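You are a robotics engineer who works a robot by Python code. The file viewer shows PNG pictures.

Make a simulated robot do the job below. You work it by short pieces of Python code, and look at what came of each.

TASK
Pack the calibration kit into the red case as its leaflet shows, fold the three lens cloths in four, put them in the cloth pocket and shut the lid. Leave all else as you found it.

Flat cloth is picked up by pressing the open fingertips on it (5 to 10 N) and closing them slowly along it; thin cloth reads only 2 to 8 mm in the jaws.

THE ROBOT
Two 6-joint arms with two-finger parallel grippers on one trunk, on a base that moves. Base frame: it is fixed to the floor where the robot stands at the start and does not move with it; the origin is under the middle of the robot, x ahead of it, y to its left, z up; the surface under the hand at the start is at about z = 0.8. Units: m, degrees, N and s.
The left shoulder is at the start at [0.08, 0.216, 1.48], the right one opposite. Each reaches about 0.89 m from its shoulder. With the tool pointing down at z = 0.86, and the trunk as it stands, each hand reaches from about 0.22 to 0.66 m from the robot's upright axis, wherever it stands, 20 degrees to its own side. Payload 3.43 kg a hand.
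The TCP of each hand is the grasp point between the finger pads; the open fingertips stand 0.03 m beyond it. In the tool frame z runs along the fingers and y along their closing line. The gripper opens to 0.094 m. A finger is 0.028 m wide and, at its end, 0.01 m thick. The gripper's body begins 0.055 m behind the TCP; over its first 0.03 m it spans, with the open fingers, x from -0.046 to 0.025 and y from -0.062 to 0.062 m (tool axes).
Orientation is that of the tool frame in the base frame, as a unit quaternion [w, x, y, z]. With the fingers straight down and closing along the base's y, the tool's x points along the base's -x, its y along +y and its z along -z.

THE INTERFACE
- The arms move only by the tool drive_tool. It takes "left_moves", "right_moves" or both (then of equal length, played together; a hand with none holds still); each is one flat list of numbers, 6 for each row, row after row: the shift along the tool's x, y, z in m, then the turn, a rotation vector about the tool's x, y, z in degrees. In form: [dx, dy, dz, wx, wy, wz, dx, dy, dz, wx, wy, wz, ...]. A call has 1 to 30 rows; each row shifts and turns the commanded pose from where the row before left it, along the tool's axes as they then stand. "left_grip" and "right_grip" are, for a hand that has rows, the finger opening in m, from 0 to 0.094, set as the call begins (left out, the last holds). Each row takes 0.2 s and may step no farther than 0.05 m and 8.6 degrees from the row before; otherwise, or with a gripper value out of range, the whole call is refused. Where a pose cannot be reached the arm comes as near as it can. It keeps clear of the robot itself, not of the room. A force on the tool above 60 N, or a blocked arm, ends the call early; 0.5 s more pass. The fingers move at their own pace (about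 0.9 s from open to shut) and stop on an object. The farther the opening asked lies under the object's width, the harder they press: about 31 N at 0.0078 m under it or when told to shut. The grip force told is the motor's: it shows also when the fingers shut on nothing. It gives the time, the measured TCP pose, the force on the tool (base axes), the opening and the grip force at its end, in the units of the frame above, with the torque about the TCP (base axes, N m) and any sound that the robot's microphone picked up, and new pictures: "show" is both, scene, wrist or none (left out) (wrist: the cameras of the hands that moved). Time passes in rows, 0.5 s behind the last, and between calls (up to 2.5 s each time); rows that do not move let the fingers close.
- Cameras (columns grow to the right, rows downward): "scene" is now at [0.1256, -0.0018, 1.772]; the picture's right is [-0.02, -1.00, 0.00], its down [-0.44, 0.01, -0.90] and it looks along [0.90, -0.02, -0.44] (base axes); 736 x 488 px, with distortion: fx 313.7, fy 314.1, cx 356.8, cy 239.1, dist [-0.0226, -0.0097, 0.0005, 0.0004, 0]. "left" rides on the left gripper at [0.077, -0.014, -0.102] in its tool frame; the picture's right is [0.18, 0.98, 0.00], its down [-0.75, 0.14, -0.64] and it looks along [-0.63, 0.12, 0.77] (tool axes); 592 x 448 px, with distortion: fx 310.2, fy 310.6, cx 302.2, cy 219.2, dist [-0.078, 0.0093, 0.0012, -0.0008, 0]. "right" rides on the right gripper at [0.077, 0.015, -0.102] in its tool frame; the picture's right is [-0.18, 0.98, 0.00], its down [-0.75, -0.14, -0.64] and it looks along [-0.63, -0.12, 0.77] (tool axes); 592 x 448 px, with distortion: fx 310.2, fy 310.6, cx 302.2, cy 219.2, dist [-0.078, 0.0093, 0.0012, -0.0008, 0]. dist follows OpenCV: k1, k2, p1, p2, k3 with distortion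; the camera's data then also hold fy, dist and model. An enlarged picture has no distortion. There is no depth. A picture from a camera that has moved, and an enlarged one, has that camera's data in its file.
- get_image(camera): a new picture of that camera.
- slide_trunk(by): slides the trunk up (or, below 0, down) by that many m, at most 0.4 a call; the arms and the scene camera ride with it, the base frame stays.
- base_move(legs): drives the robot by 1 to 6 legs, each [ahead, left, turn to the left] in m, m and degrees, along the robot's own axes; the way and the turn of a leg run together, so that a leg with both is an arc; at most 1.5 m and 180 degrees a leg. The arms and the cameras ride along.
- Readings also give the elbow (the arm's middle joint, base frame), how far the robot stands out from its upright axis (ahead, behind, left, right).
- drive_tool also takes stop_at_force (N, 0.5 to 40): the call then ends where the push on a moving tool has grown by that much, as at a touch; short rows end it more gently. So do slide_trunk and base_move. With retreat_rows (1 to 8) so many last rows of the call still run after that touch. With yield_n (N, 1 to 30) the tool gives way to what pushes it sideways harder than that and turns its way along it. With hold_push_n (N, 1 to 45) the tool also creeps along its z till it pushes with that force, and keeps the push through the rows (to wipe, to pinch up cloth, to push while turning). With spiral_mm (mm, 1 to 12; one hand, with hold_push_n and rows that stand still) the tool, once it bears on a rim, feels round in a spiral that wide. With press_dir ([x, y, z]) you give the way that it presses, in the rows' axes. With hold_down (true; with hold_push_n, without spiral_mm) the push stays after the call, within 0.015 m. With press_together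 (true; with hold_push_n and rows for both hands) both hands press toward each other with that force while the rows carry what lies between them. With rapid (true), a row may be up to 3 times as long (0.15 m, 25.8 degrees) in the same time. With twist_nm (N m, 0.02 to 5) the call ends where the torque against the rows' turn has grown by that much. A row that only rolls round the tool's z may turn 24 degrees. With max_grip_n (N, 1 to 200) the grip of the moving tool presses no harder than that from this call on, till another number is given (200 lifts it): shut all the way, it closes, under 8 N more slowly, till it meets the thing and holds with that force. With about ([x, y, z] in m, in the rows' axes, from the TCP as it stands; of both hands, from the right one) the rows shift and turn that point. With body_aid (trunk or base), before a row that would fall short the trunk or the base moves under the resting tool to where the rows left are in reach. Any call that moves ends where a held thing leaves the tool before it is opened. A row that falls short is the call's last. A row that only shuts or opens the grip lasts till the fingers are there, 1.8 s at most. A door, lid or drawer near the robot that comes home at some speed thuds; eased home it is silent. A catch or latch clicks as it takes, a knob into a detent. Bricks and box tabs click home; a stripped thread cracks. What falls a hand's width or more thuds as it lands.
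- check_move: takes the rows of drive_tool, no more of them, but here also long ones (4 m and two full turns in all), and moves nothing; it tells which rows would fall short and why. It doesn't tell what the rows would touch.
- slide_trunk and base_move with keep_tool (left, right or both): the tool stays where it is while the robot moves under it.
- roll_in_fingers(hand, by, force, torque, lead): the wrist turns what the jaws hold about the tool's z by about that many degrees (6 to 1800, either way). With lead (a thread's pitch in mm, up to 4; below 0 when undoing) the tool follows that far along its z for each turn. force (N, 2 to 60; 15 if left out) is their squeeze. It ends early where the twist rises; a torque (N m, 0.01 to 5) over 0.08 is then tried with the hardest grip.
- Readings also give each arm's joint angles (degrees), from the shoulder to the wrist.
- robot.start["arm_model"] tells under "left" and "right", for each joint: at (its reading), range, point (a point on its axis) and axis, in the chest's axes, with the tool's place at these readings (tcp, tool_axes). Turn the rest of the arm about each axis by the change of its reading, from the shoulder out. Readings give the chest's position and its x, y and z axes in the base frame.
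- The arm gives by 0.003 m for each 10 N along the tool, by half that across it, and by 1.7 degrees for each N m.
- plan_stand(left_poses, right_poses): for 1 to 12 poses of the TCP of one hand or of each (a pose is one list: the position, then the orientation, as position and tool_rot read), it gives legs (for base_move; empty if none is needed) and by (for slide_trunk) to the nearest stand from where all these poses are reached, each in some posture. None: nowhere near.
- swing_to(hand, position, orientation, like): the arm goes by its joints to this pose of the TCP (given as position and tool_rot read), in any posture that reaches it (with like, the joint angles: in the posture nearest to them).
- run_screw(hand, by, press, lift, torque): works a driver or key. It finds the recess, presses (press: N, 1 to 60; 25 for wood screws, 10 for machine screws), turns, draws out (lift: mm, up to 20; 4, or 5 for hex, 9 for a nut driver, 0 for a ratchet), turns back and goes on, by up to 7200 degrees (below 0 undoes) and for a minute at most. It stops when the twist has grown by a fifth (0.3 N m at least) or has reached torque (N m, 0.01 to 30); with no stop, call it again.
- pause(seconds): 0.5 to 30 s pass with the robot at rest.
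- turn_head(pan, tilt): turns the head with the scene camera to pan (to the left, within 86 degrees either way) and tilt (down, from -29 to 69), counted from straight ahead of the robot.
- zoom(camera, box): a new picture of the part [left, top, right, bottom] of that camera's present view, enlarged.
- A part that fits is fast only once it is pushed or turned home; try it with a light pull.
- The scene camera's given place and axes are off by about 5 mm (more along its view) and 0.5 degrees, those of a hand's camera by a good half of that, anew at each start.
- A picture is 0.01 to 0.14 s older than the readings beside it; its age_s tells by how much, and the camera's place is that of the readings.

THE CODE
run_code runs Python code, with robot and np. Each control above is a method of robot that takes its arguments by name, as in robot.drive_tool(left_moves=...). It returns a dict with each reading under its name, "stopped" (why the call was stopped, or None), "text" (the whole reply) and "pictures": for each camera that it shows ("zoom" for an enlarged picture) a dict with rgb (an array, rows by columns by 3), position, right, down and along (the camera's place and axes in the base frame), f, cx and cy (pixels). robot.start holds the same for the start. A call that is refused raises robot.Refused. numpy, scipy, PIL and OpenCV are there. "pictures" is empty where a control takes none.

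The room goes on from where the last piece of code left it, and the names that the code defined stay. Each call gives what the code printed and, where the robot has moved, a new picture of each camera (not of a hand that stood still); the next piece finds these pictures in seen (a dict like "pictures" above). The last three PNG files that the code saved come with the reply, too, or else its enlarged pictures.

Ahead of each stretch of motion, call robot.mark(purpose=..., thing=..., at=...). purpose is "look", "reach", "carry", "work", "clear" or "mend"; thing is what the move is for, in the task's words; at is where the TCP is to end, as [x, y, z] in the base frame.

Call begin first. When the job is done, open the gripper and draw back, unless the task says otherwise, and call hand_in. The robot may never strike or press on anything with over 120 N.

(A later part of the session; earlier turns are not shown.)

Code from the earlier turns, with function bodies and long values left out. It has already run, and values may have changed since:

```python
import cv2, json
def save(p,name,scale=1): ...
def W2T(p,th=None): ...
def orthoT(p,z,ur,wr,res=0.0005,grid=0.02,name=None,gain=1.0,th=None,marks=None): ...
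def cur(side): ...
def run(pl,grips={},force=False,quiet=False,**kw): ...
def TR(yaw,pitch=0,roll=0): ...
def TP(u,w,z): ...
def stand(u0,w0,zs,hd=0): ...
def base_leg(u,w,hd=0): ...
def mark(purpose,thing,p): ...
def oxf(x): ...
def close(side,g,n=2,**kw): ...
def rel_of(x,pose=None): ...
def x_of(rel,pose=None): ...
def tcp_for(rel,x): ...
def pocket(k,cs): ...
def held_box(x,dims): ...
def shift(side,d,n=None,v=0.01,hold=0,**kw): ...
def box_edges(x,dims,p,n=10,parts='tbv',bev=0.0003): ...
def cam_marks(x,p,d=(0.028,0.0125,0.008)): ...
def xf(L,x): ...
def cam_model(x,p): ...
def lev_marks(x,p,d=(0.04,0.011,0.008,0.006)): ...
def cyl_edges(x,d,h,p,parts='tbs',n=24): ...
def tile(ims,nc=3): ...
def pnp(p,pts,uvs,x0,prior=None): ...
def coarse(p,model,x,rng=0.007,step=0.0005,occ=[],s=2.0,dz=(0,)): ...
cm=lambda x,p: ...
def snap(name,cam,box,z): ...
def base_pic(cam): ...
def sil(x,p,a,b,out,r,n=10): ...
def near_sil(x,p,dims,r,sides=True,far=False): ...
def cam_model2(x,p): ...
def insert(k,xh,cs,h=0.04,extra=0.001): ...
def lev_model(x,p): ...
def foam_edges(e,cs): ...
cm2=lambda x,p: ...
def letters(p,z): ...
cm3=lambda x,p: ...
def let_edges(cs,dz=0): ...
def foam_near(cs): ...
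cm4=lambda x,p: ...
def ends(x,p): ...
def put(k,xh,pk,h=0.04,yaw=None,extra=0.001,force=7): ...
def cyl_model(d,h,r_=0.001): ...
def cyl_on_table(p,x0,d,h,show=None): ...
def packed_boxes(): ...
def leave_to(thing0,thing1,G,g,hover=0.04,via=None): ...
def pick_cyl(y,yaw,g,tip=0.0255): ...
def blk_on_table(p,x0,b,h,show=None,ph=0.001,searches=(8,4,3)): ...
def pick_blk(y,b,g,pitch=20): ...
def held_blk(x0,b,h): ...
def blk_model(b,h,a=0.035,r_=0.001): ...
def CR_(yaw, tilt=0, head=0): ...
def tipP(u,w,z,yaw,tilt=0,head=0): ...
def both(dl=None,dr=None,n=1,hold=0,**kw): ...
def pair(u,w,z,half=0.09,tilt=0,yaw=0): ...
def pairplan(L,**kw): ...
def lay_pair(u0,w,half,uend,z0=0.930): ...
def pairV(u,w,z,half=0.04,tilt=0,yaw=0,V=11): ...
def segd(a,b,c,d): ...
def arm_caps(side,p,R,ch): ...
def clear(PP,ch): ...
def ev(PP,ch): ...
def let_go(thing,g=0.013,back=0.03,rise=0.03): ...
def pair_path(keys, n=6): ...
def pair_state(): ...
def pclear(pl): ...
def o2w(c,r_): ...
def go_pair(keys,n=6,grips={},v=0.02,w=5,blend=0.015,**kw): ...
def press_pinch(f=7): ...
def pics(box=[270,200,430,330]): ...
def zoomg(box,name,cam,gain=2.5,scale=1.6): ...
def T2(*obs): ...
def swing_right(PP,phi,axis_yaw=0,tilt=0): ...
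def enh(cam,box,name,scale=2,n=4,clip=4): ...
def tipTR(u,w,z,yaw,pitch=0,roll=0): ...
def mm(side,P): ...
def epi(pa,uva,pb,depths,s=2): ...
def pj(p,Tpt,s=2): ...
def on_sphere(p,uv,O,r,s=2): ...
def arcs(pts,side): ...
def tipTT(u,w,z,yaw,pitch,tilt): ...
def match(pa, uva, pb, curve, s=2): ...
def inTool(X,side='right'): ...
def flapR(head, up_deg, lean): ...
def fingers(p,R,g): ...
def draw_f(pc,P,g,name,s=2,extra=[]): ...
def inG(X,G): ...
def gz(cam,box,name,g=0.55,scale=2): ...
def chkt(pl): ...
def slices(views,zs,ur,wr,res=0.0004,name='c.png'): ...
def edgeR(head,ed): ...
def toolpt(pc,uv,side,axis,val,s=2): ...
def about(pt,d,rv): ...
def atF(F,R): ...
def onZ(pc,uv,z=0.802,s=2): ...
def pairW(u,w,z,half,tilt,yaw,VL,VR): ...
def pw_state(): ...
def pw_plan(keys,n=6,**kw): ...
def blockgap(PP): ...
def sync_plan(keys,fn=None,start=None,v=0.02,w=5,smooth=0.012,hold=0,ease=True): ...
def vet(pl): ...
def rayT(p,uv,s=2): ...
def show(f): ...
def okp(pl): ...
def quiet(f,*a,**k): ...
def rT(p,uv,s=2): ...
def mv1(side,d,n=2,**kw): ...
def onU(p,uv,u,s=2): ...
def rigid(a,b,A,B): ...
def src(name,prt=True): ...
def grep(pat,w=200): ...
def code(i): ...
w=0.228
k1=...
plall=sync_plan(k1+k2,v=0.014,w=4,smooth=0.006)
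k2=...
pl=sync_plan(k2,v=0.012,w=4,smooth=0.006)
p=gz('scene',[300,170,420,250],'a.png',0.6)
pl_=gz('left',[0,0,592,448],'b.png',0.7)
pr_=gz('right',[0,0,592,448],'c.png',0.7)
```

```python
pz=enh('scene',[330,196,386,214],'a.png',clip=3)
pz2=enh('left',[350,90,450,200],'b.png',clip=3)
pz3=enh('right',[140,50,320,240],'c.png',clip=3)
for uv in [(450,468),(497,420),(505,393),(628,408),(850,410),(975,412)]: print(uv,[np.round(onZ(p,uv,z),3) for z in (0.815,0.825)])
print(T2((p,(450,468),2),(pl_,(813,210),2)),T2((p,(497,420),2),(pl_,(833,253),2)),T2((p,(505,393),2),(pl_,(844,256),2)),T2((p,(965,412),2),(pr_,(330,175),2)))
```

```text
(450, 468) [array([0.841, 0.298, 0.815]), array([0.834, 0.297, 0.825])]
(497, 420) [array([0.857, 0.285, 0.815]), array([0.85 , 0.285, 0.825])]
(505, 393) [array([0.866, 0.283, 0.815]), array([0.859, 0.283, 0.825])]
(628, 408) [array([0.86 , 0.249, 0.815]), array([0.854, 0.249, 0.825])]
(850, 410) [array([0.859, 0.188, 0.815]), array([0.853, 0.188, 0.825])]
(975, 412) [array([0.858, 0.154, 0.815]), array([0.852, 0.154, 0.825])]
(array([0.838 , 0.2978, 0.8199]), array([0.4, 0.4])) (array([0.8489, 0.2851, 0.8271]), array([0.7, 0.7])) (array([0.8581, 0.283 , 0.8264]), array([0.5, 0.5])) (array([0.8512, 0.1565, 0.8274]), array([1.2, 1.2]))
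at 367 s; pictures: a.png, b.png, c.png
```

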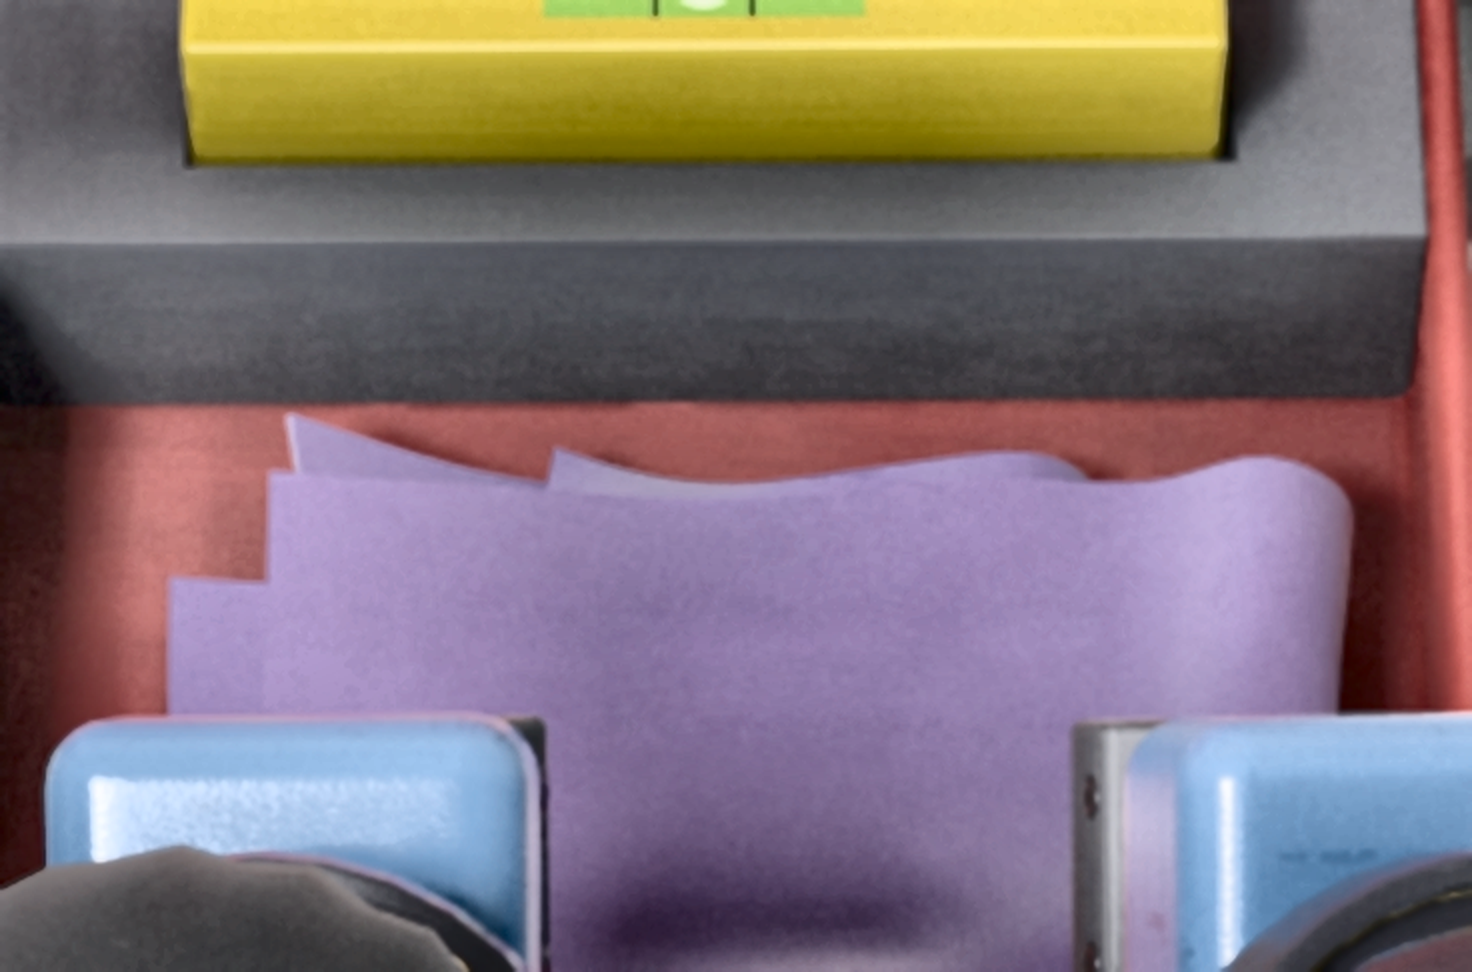

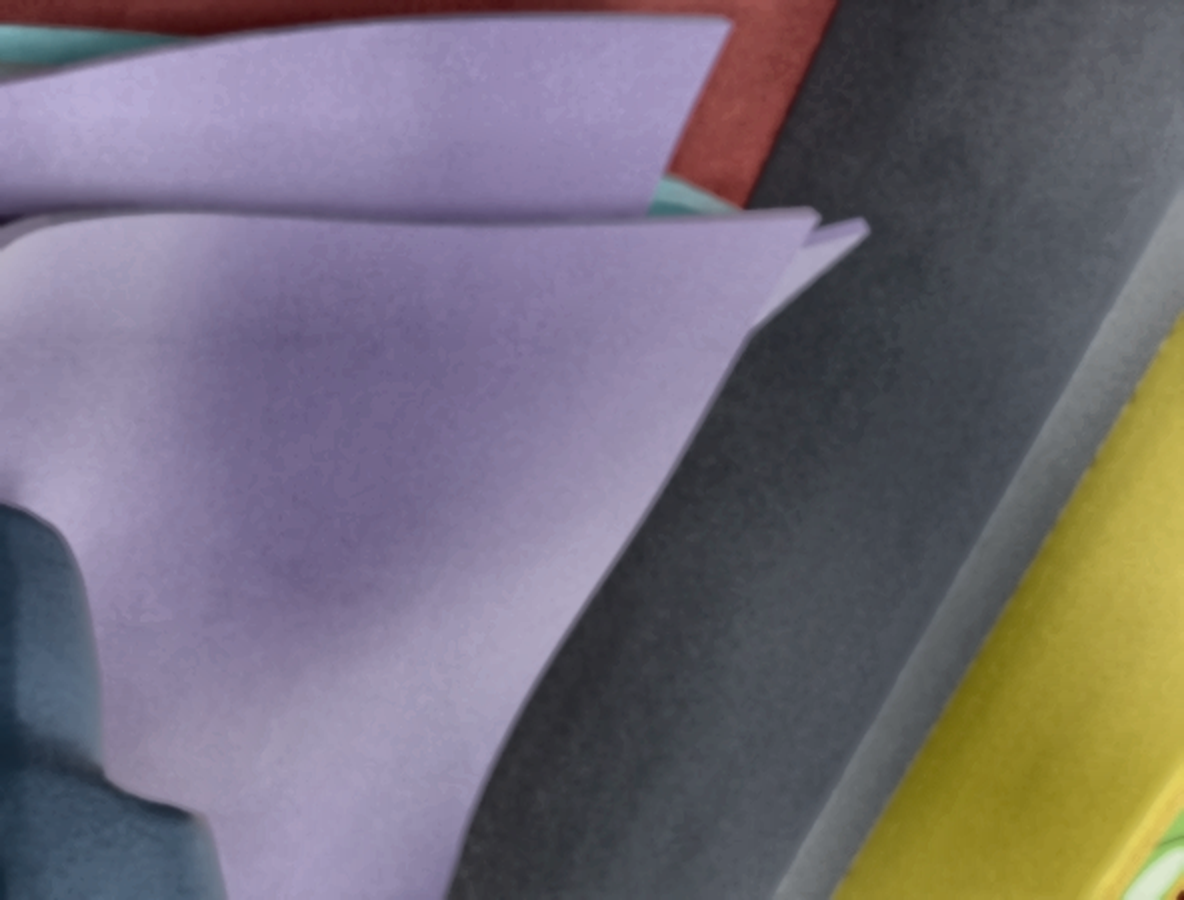

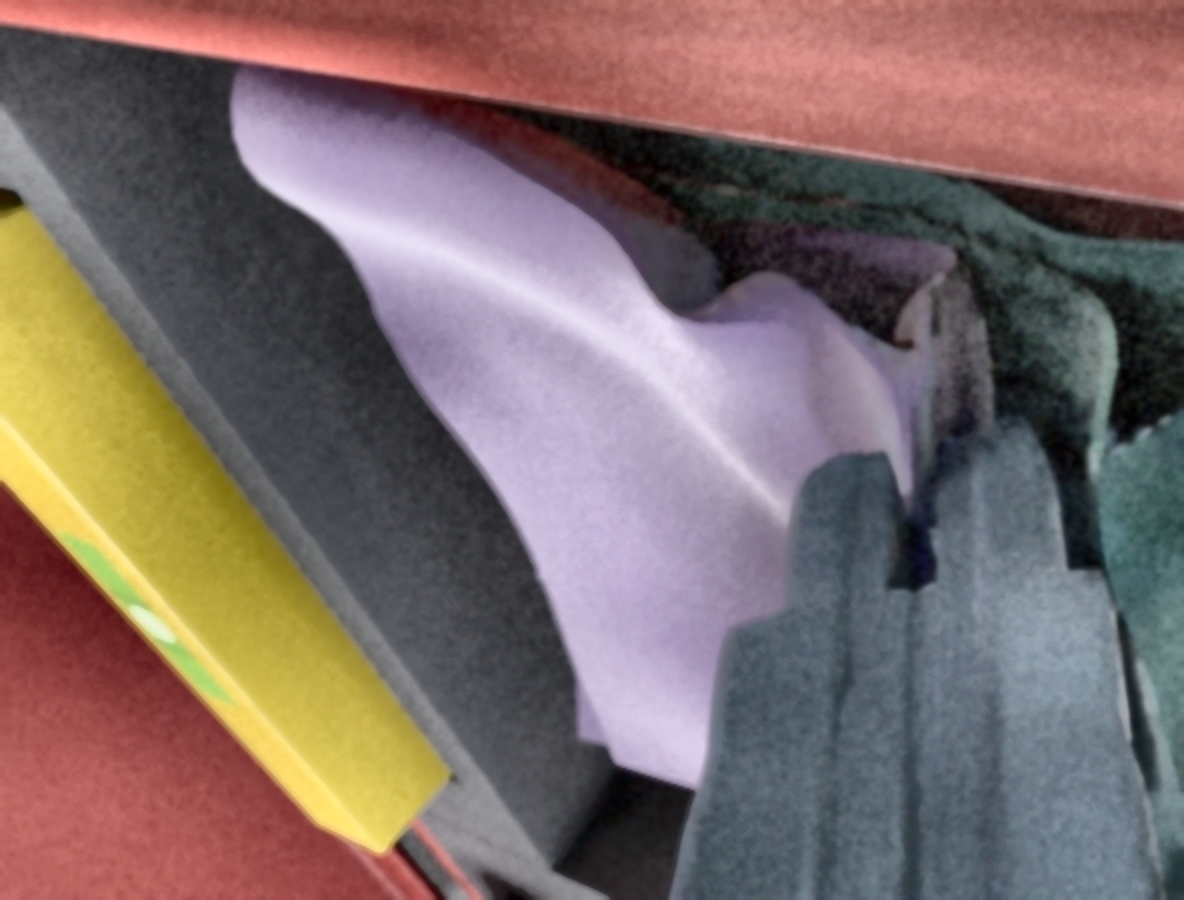

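```python
def avg(cam,box,name,n=6,g=0.6,scale=2,clip=3):
    acc=0
    for i in range(n):
        p=robot.zoom(camera=cam,box=box)['pictures']['zoom']; acc=acc+p['rgb'].astype(np.float32)
    im=(255*(acc/n/255)**g).astype(np.uint8)
    if clip:
        lab=cv2.cvtColor(im,cv2.COLOR_RGB2LAB);lab[...,0]=cv2.createCLAHE(clip,(4,4)).apply(lab[...,0]); im=cv2.cvtColor(lab,cv2.COLOR_LAB2RGB)
    save(im,name,scale); p['cam']=cam
    if cam!='scene': p['tcp']=cur(cam);rigid(p)
    return p
pz=avg('scene',[346,198,376,210],'a.png',clip=4)
```

```text
at 367 s; pictures: a.png
```

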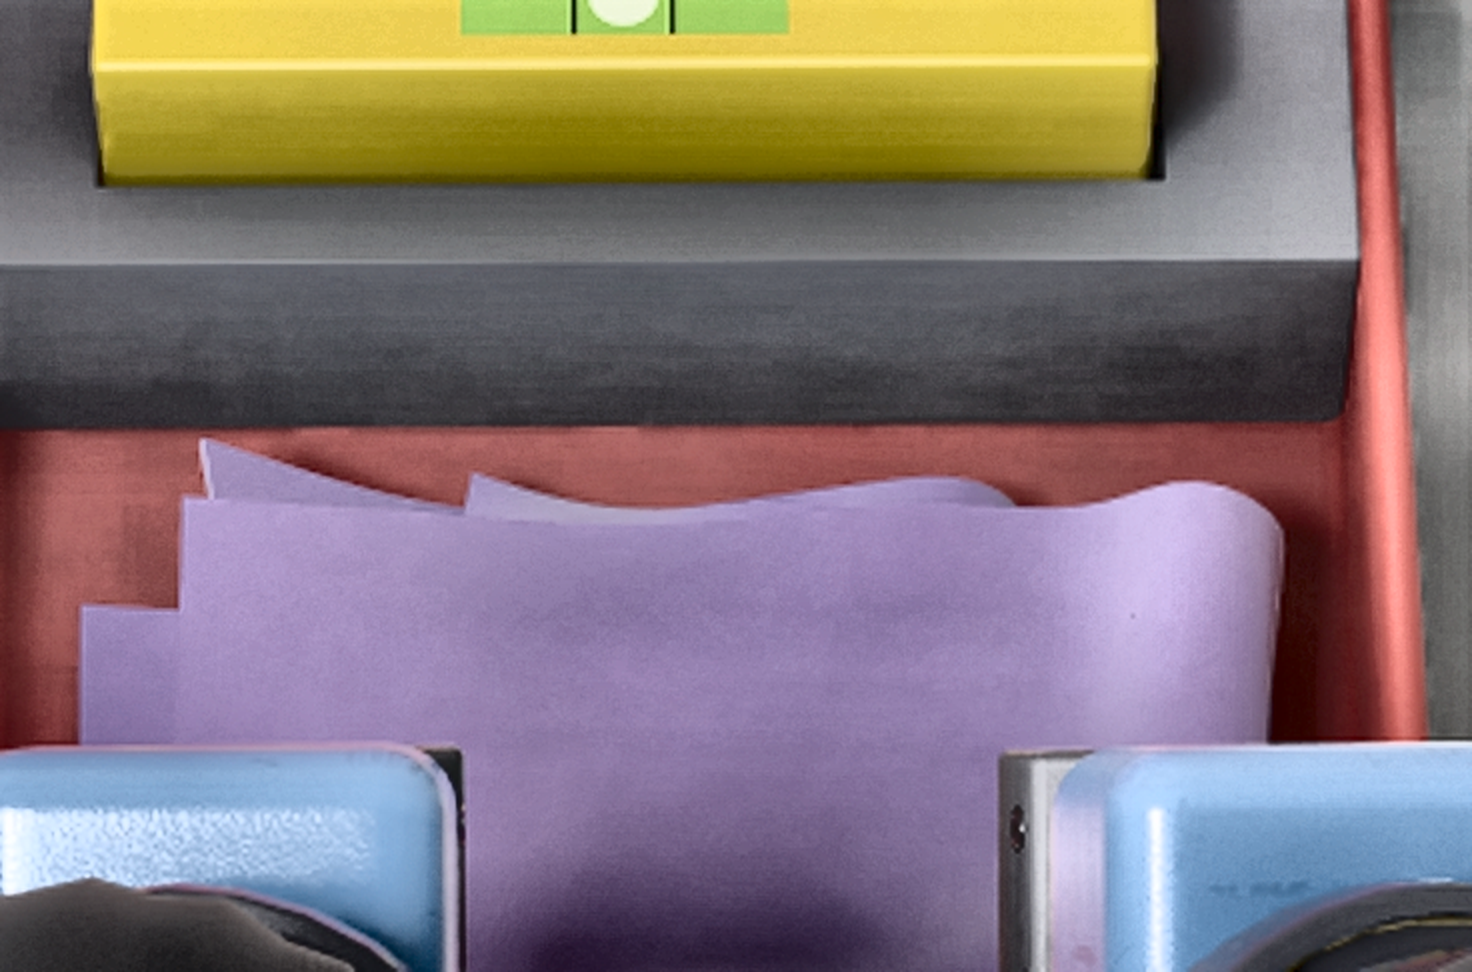

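```python
pl=sync_plan([(0.747,w,0.832,0.04,33,0,2,13.5)],v=0.005,w=2)
r=run(pl,quiet=True)
keys=[(0.729,w+0.001,0.860,0.0435,33,0,2,13.5),(0.722,w+0.001,0.895,0.045,28,0,2,13.5)]
mark('clear','purple lens cloth',pairW(*keys[-1])[1][0])
both([0,0,0],[0,0,0],n=1,left_grip=0.014,right_grip=0.014)
pl=sync_plan(keys,v=0.014,w=4,smooth=0.005)
r=run(pl)
p=gz('scene',[300,170,420,250],'a.png',0.6)
pl_=gz('left',[0,0,592,448],'b.png',0.7)
pr_=gz('right',[0,0,592,448],'c.png',0.7)
```

```text
left 3 rows; min margin 60.7 at 0 [-24.   9.   0.  76. -14. -54. -62.] max stretch 0.584 end [-24.   9.   0.  75. -14. -54. -61.]
right 3 rows; min margin 65.7 at 0 [-18.   7.   0.  77.   5. -49. -78.] max stretch 0.580 end [-18.   7.   0.  77.   4. -49. -78.]
left 7 rows; min margin 43.2 at 6 [-24.   6.   0.  92.  -9. -72. -66.] max stretch 0.579 end [-24.   6.   0.  92.  -9. -72. -66.]
right 7 rows; min margin 47.8 at 6 [-18.   5.   0.  93.   5. -67. -76.] max stretch 0.574 end [-18.   5.   0.  93.   5. -67. -76.]
t 371.1 stopped: None
left T [0.7068 0.2755 0.9213] yaw -89.9 pitch 1.9 roll 28.2 F [0.7, -0.1, 0.3] Tq [-0.02, 0.3, -0.21] w 0.0143 gf 0.0 q [-23.6, 6.0, 0.0, 92.3, -9.4, -71.6, -66.0]
right T [0.7082 0.1759 0.9211] yaw 90.1 pitch 11.9 roll -28.1 F [1.3, 0.1, -3.2] Tq [0.1, 0.07, 0.06] w 0.0136 gf 0.1 q [-17.8, 4.4, 0.0, 93.4, 5.4, -67.2, -76.5]
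base [0.2221, 0.1743, -14.9] chest [0.2209, 0.1752, 1.4494] out [0.57, 0.38, 0.35, 0.35]
  > left joints allow a turn about the tool's z of: [100.0, -230.0]
  > right joints allow a turn about the tool's z of: [150.0, -90.0]
at 371 s; pictures: scene, right, left, a.png, b.png, c.png
```

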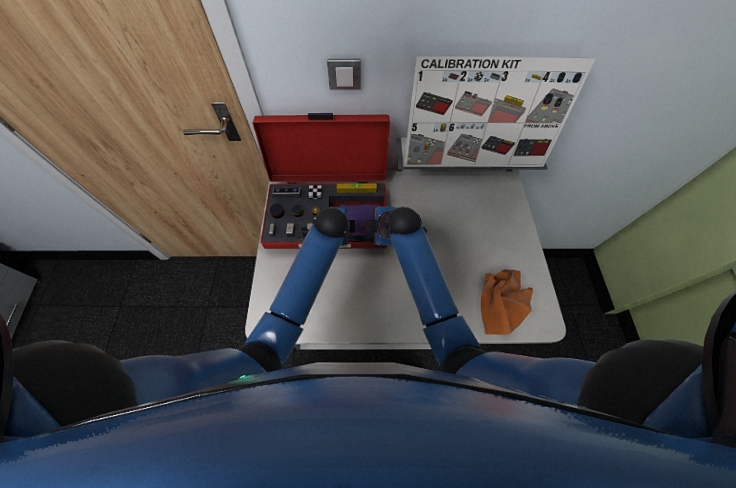

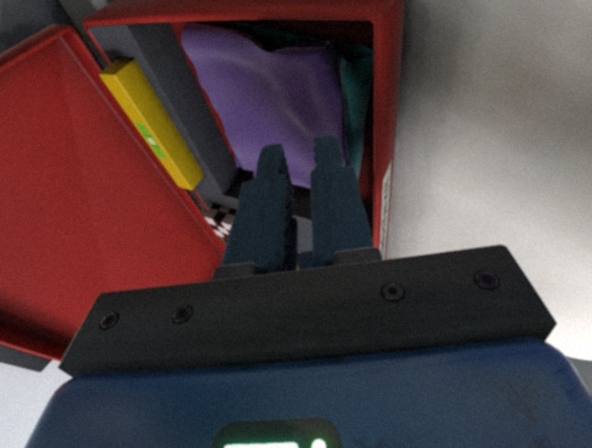

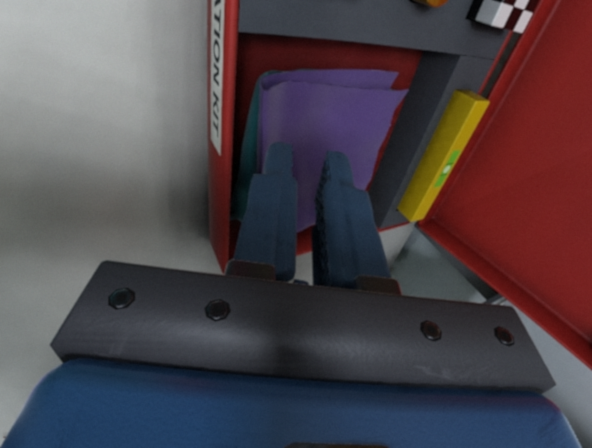

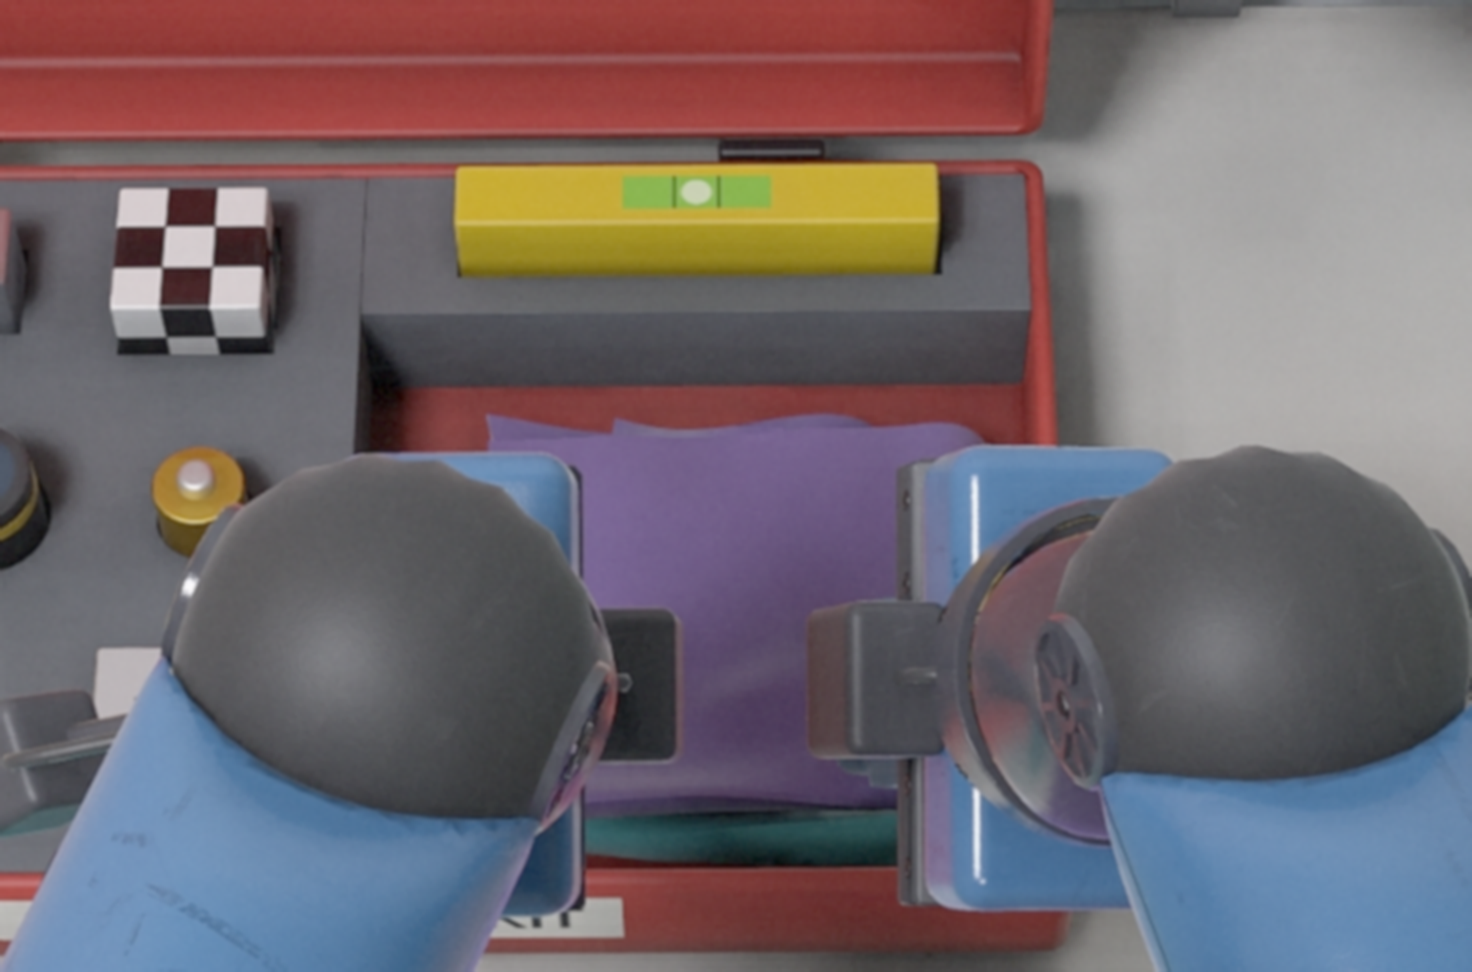

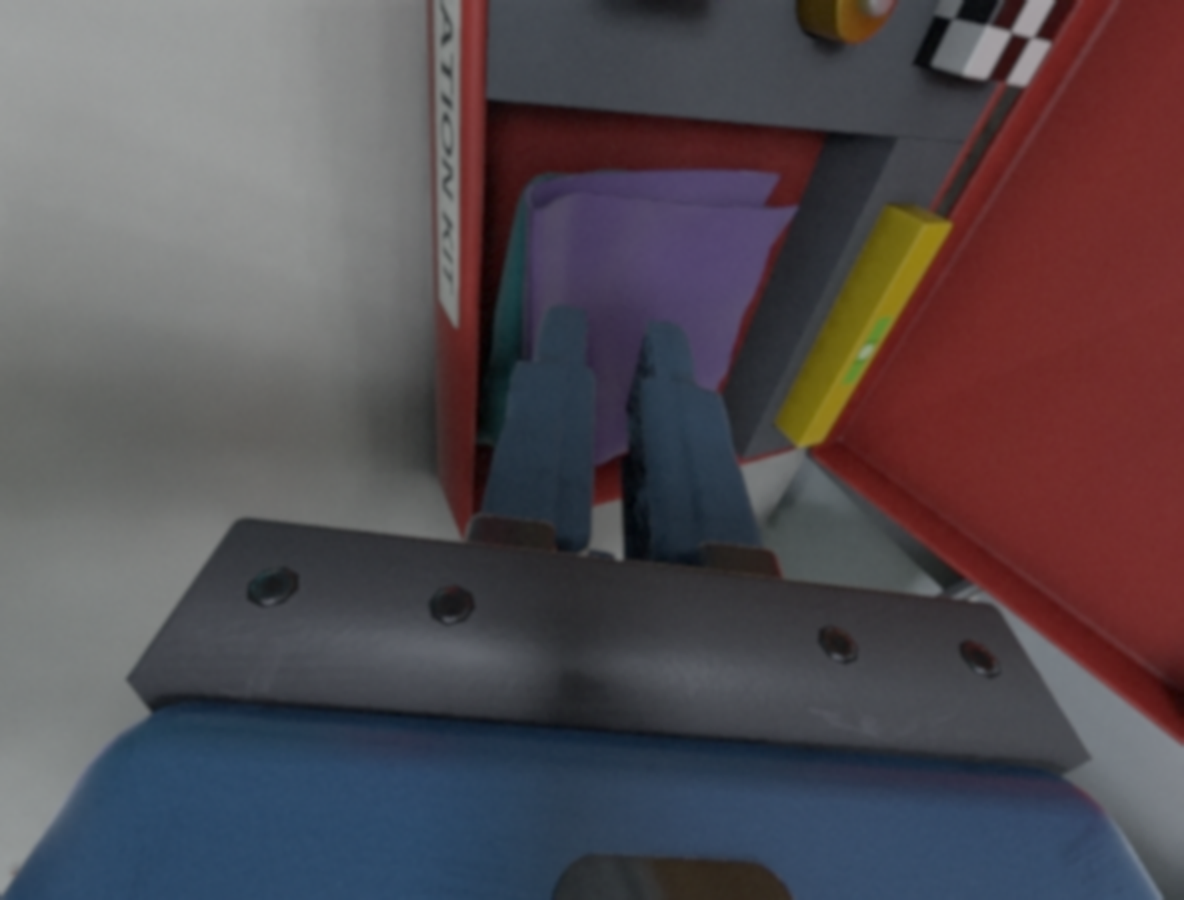

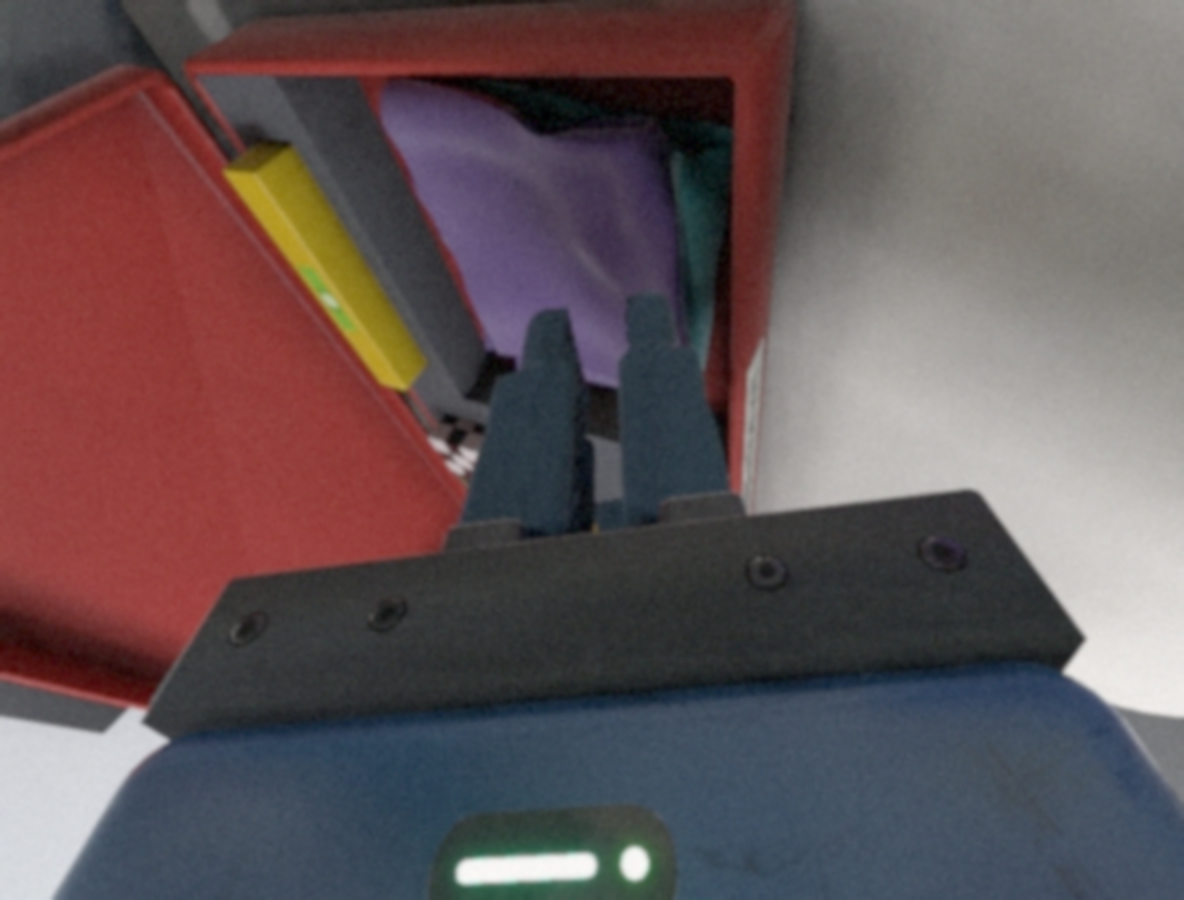

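```python
pz2=avg('left',[330,70,420,140],'b.png',n=4,clip=3)
print('TR',T2((p,(490,436),2),(pl_,(797,207),2)),'BL?',T2((p,(488,415),2),(pl_,(799,207),2)))
print('TL',[np.round(onZ(pl_,(780,174),z),4) for z in(0.812,0.82)])
print('BR?',[np.round(onZ(p,(615,418),z),4) for z in(0.812,0.82)])
print('fold L',[np.round(onZ(pl_,(528,205),z),4) for z in(0.82,0.83)],'fold mid',[np.round(onZ(p,(740,803),z),4) for z in(0.82,0.83)])
```

```text
TR (array([0.8457, 0.2881, 0.8267]), array([2.5, 2.5])) BL? (array([0.853 , 0.2878, 0.8234]), array([0.6, 0.6]))
TL [array([0.847 , 0.2979, 0.812 ]), array([0.8384, 0.3004, 0.82  ])]
BR? [array([0.859 , 0.2531, 0.812 ]), array([0.8536, 0.2528, 0.82  ])]
fold L [array([0.7259, 0.2873, 0.82  ]), array([0.7215, 0.2912, 0.83  ])] fold mid [array([0.7336, 0.2192, 0.82  ]), array([0.7282, 0.2192, 0.83  ])]
at 371 s; pictures: b.png
```

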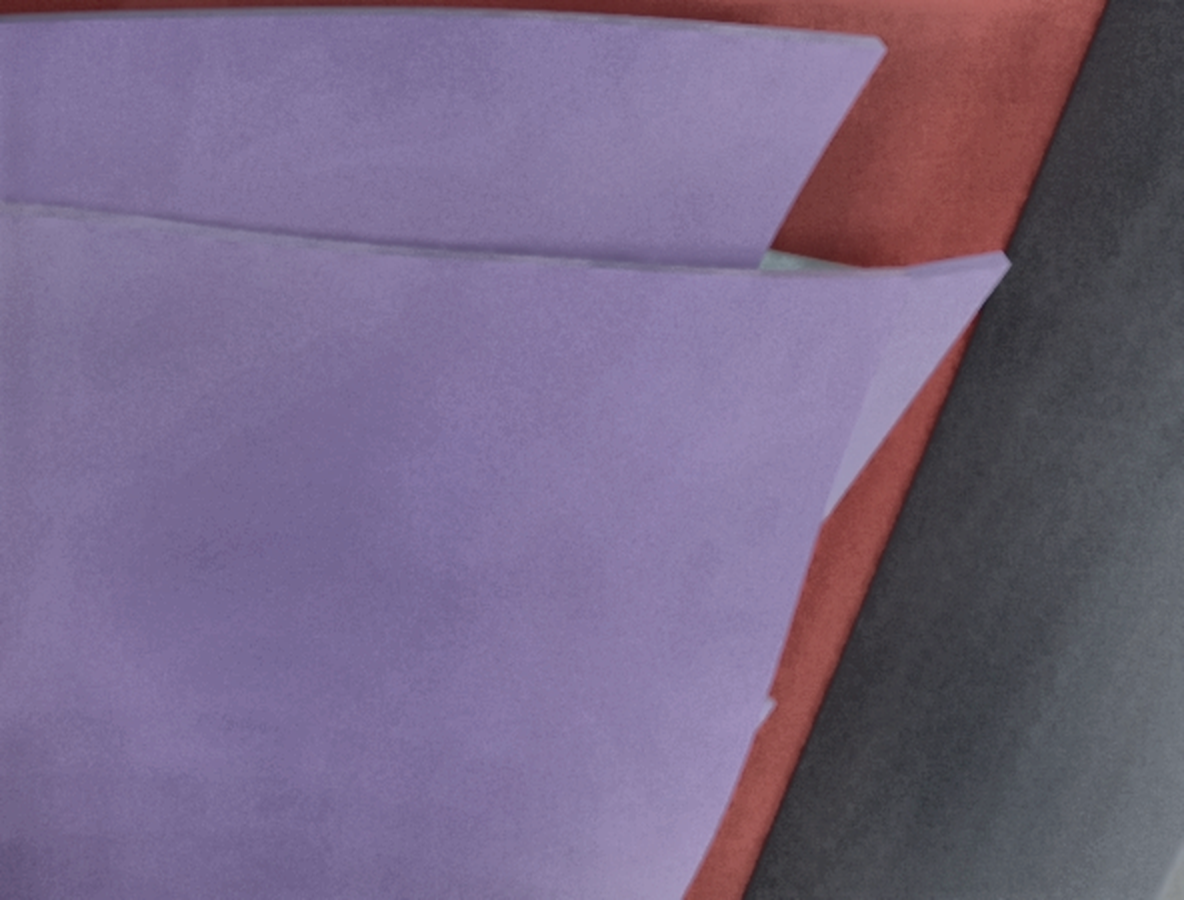

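```python
po=avg('scene',[455,260,565,340],'a.png',n=6,g=0.7,clip=2)
o=orthoT(po,0.81,(0.41,0.65),(-0.32,-0.09),res=0.00025,grid=0.02,name='b.png')
```

```text
at 371 s; pictures: a.png, b.png
```

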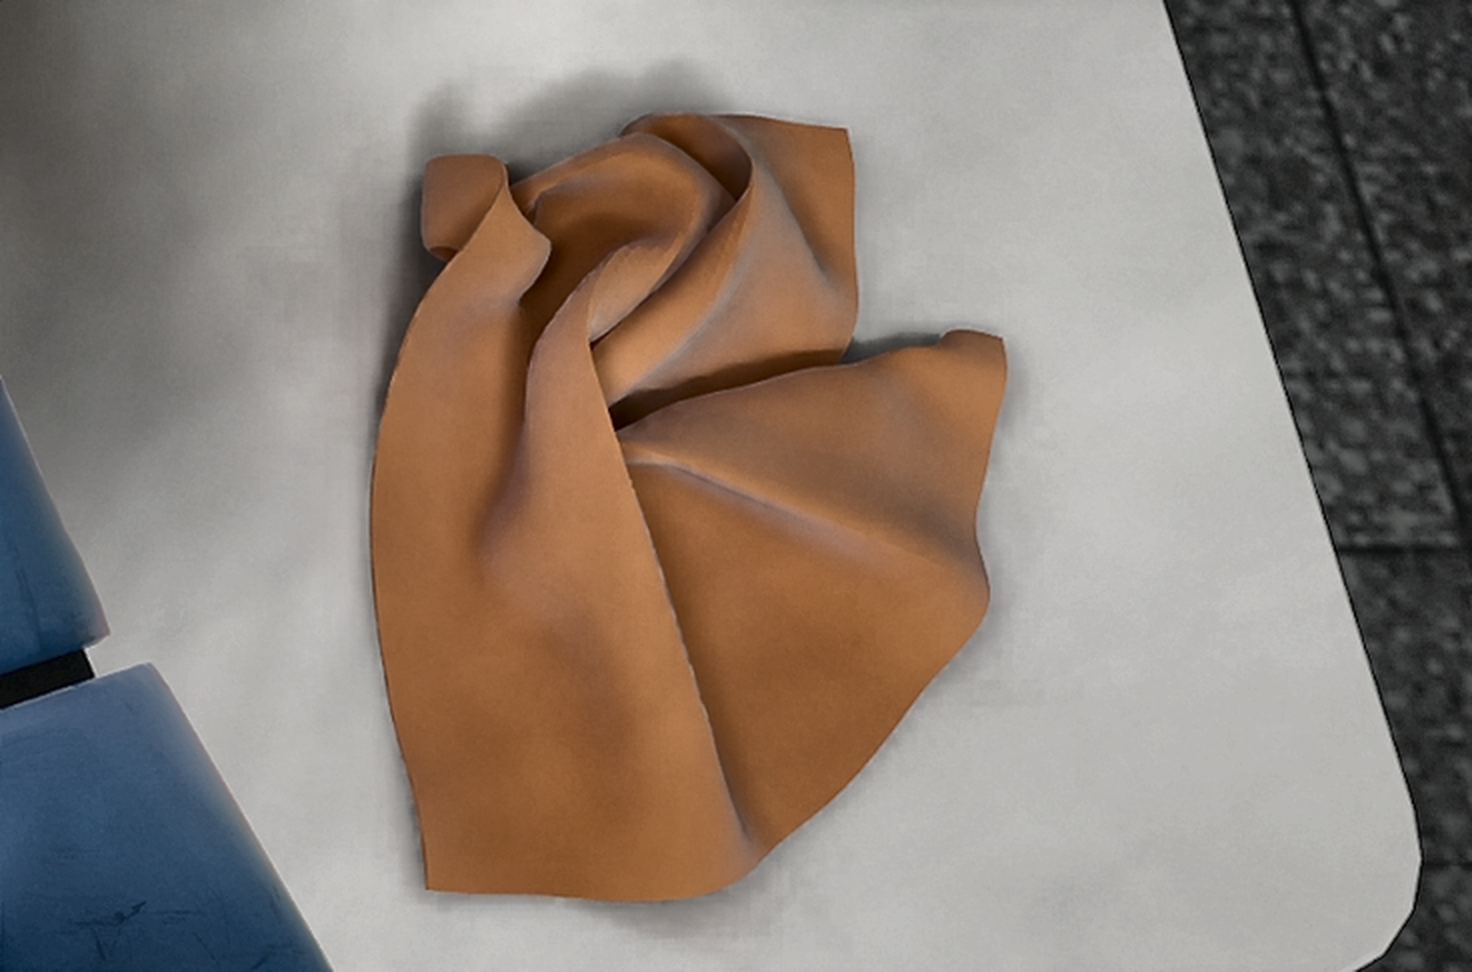

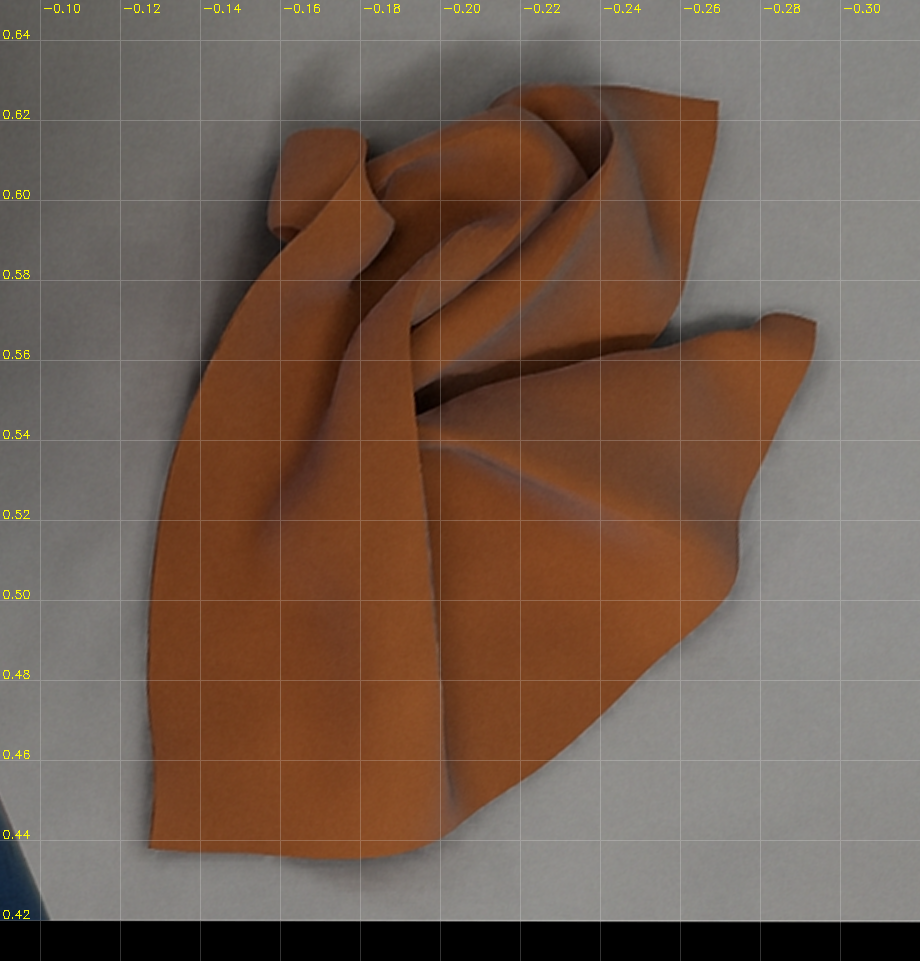

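```python
pf=gz('scene',[368,150,736,394],'a.png',0.5)
src('base_leg'); src('stand'); src('tipP'); src('pairV'); src('sync_plan'); src('plan')
```

```text
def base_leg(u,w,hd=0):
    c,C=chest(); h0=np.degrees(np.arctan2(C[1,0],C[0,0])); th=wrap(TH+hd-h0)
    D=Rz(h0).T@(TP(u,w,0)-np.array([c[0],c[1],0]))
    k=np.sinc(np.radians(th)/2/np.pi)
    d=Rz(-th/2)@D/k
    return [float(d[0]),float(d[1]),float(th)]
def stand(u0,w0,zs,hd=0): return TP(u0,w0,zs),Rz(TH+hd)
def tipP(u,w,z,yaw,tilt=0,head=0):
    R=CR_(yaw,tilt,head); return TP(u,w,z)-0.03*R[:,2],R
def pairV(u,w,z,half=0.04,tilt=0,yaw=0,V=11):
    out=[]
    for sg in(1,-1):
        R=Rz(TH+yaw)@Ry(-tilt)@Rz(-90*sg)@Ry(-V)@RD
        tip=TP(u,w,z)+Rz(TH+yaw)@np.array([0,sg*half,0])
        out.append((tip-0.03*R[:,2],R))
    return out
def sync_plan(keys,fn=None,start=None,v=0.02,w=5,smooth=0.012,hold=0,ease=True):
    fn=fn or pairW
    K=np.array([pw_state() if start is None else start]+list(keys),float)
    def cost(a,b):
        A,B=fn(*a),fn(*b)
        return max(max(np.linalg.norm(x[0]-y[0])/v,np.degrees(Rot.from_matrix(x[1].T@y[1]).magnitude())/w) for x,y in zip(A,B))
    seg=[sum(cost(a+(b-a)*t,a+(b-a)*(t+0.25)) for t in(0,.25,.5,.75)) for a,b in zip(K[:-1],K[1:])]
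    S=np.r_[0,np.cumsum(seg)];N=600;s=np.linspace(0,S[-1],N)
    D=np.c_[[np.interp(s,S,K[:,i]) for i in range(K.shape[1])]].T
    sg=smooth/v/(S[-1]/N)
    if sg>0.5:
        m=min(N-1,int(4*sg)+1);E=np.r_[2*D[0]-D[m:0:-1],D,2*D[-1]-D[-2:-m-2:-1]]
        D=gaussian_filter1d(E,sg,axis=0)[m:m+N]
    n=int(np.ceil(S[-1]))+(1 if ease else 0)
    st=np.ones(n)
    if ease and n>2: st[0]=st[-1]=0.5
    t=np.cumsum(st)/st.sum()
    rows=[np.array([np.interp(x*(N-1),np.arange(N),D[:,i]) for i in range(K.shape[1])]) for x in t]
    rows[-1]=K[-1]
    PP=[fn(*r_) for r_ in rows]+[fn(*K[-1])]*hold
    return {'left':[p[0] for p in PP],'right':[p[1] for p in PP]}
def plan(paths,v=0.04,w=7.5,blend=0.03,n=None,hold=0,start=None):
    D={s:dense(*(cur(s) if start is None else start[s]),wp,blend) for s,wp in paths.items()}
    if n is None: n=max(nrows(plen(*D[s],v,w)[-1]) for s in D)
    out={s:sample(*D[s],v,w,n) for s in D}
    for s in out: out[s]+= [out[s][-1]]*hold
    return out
at 371 s; pictures: a.png
```

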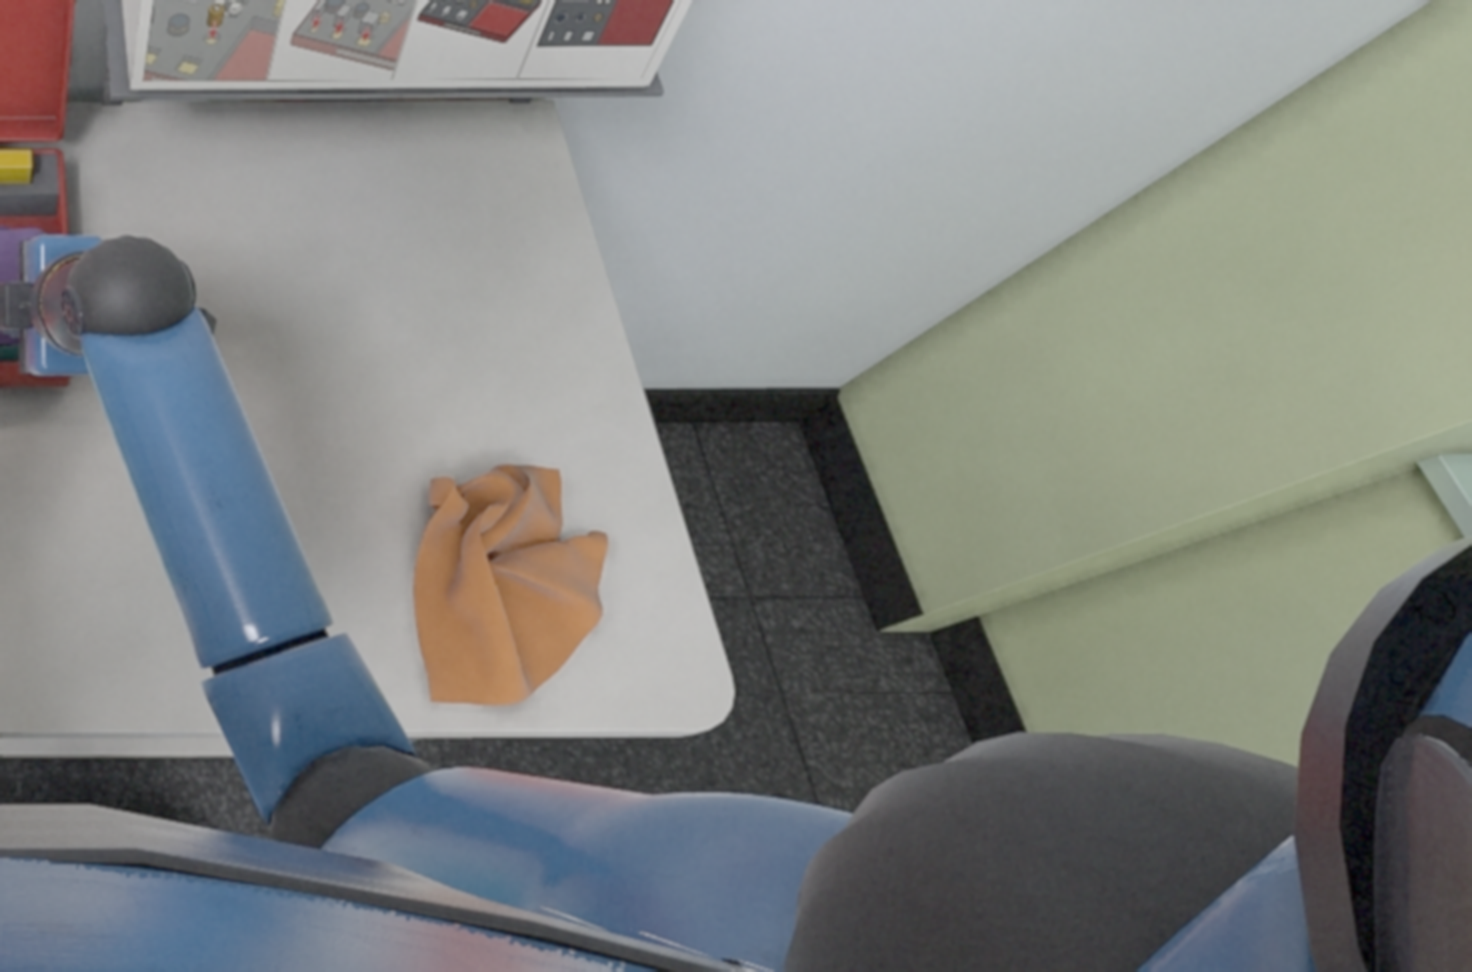

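```python
print([np.round(onZ(pf,uv,0.0),2) for uv in [(803,422),(880,630),(970,738)]])
src('TR'); src('brief')
def synth(T,yaw,pitch,roll,ref=pl_,side='left'):
    p0,R0=ref['tcp']; R=TR(yaw,pitch,roll); P=TP(*T); q=dict(ref)
    Q=R@R0.T
    for k in('right','down','along'): q[k]=Q@np.array(ref[k])
    q['position']=P+Q@(np.array(ref['position'])-p0); q['tcp']=(P,R)
    return q
a=synth((0.5581,0.1845,0.8446),-91.2,0.3,0.5); b=synth((0.6317,0.1728,0.96),-90,0.4,5.8); c=synth((0.5531,0.1668,0.892),-89.9,-0.1,0.1); d=synth((0.4968,0.1961,0.8975),-90.1,0.2,12.0)
print(np.round(synth(W2T(pl_['tcp'][0]),-89.9,1.9,28.2)['along'],3),np.round(pl_['along'],3))
print('post corner',T2((a,(137,422),2),(b,(48,392),2),(c,(143,398),2),(d,(28,452),2)))
print('2nd bar end',T2((a,(207,565),2),(b,(130,540),2),(c,(205,540),2),(d,(122,598),2)))
```

```text
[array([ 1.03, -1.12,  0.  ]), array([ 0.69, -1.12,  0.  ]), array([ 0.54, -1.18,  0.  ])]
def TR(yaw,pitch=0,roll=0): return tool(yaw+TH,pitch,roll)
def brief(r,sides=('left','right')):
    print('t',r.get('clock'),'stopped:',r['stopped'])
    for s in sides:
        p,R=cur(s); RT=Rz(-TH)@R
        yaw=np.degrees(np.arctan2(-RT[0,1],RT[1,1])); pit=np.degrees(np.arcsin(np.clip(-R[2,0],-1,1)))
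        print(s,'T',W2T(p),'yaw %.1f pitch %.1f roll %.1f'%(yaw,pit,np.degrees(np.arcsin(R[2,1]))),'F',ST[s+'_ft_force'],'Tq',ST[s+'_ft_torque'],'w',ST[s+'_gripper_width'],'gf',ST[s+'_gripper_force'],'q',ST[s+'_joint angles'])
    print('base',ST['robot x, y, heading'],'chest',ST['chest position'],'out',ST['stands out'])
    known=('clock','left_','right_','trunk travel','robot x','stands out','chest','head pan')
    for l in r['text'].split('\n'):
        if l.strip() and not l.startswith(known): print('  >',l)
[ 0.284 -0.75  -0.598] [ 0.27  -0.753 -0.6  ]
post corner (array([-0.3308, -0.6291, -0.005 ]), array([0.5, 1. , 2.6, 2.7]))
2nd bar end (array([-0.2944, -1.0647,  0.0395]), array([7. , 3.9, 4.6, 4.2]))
at 371 s; pictures: none, as the robot has not moved
```

```python
for w0 in (-0.10,-0.13,-0.16):
    ch=stand(0.169,w0,1.4494)
    print(w0,'A',[mm('left',tipP(u,w_,0.802,-135)) for u,w_ in((0.454,-0.143),(0.47,-0.07))],'C',[mm('right',tipP(u,w_,0.802,45)) for u,w_ in((0.612,-0.257),(0.69,-0.29))],
      'D',[mm('left',tipP(u,w_,0.802,-45)) for u,w_ in((0.6,-0.16),(0.68,-0.07))],'B',[mm('right',tipP(u,w_,0.802,90)) for u,w_ in((0.55,-0.27),(0.47,-0.28))],
      'f1',ev(pair(0.575,-0.175,0.802),ch),ev(pairW(0.66,w0+0.12,0.932,0.09,8,0,0,0),ch),'f2',ev(pairW(0.555,w0+0.125,0.805,0.0405,0,90,13.5,2),ch))
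print(base_leg(0.169,-0.13,0))
```

```text
-0.1 A ['27/0.53', '27/0.50'] C ['28/0.55', '31/0.60'] D ['32/0.61', '34/0.63'] B ['27/0.51', '29/0.47'] f1 27/0.56/88 13/0.53/88 f2 35/0.64/19
-0.13 A ['27/0.51', '28/0.49'] C ['28/0.56', '32/0.61'] D ['31/0.60', '33/0.62'] B ['27/0.52', '29/0.47'] f1 27/0.55/88 13/0.53/88 f2 35/0.64/19
-0.16 A ['27/0.50', '28/0.48'] C ['28/0.56', '32/0.61'] D ['30/0.58', '32/0.61'] B ['27/0.52', '28/0.48'] f1 27/0.54/88 13/0.53/88 f2 35/0.64/19
[0.00019320317629619617, -0.355815420170668, 0.003347077780944119]
at 371 s; pictures: none, as the robot has not moved
```

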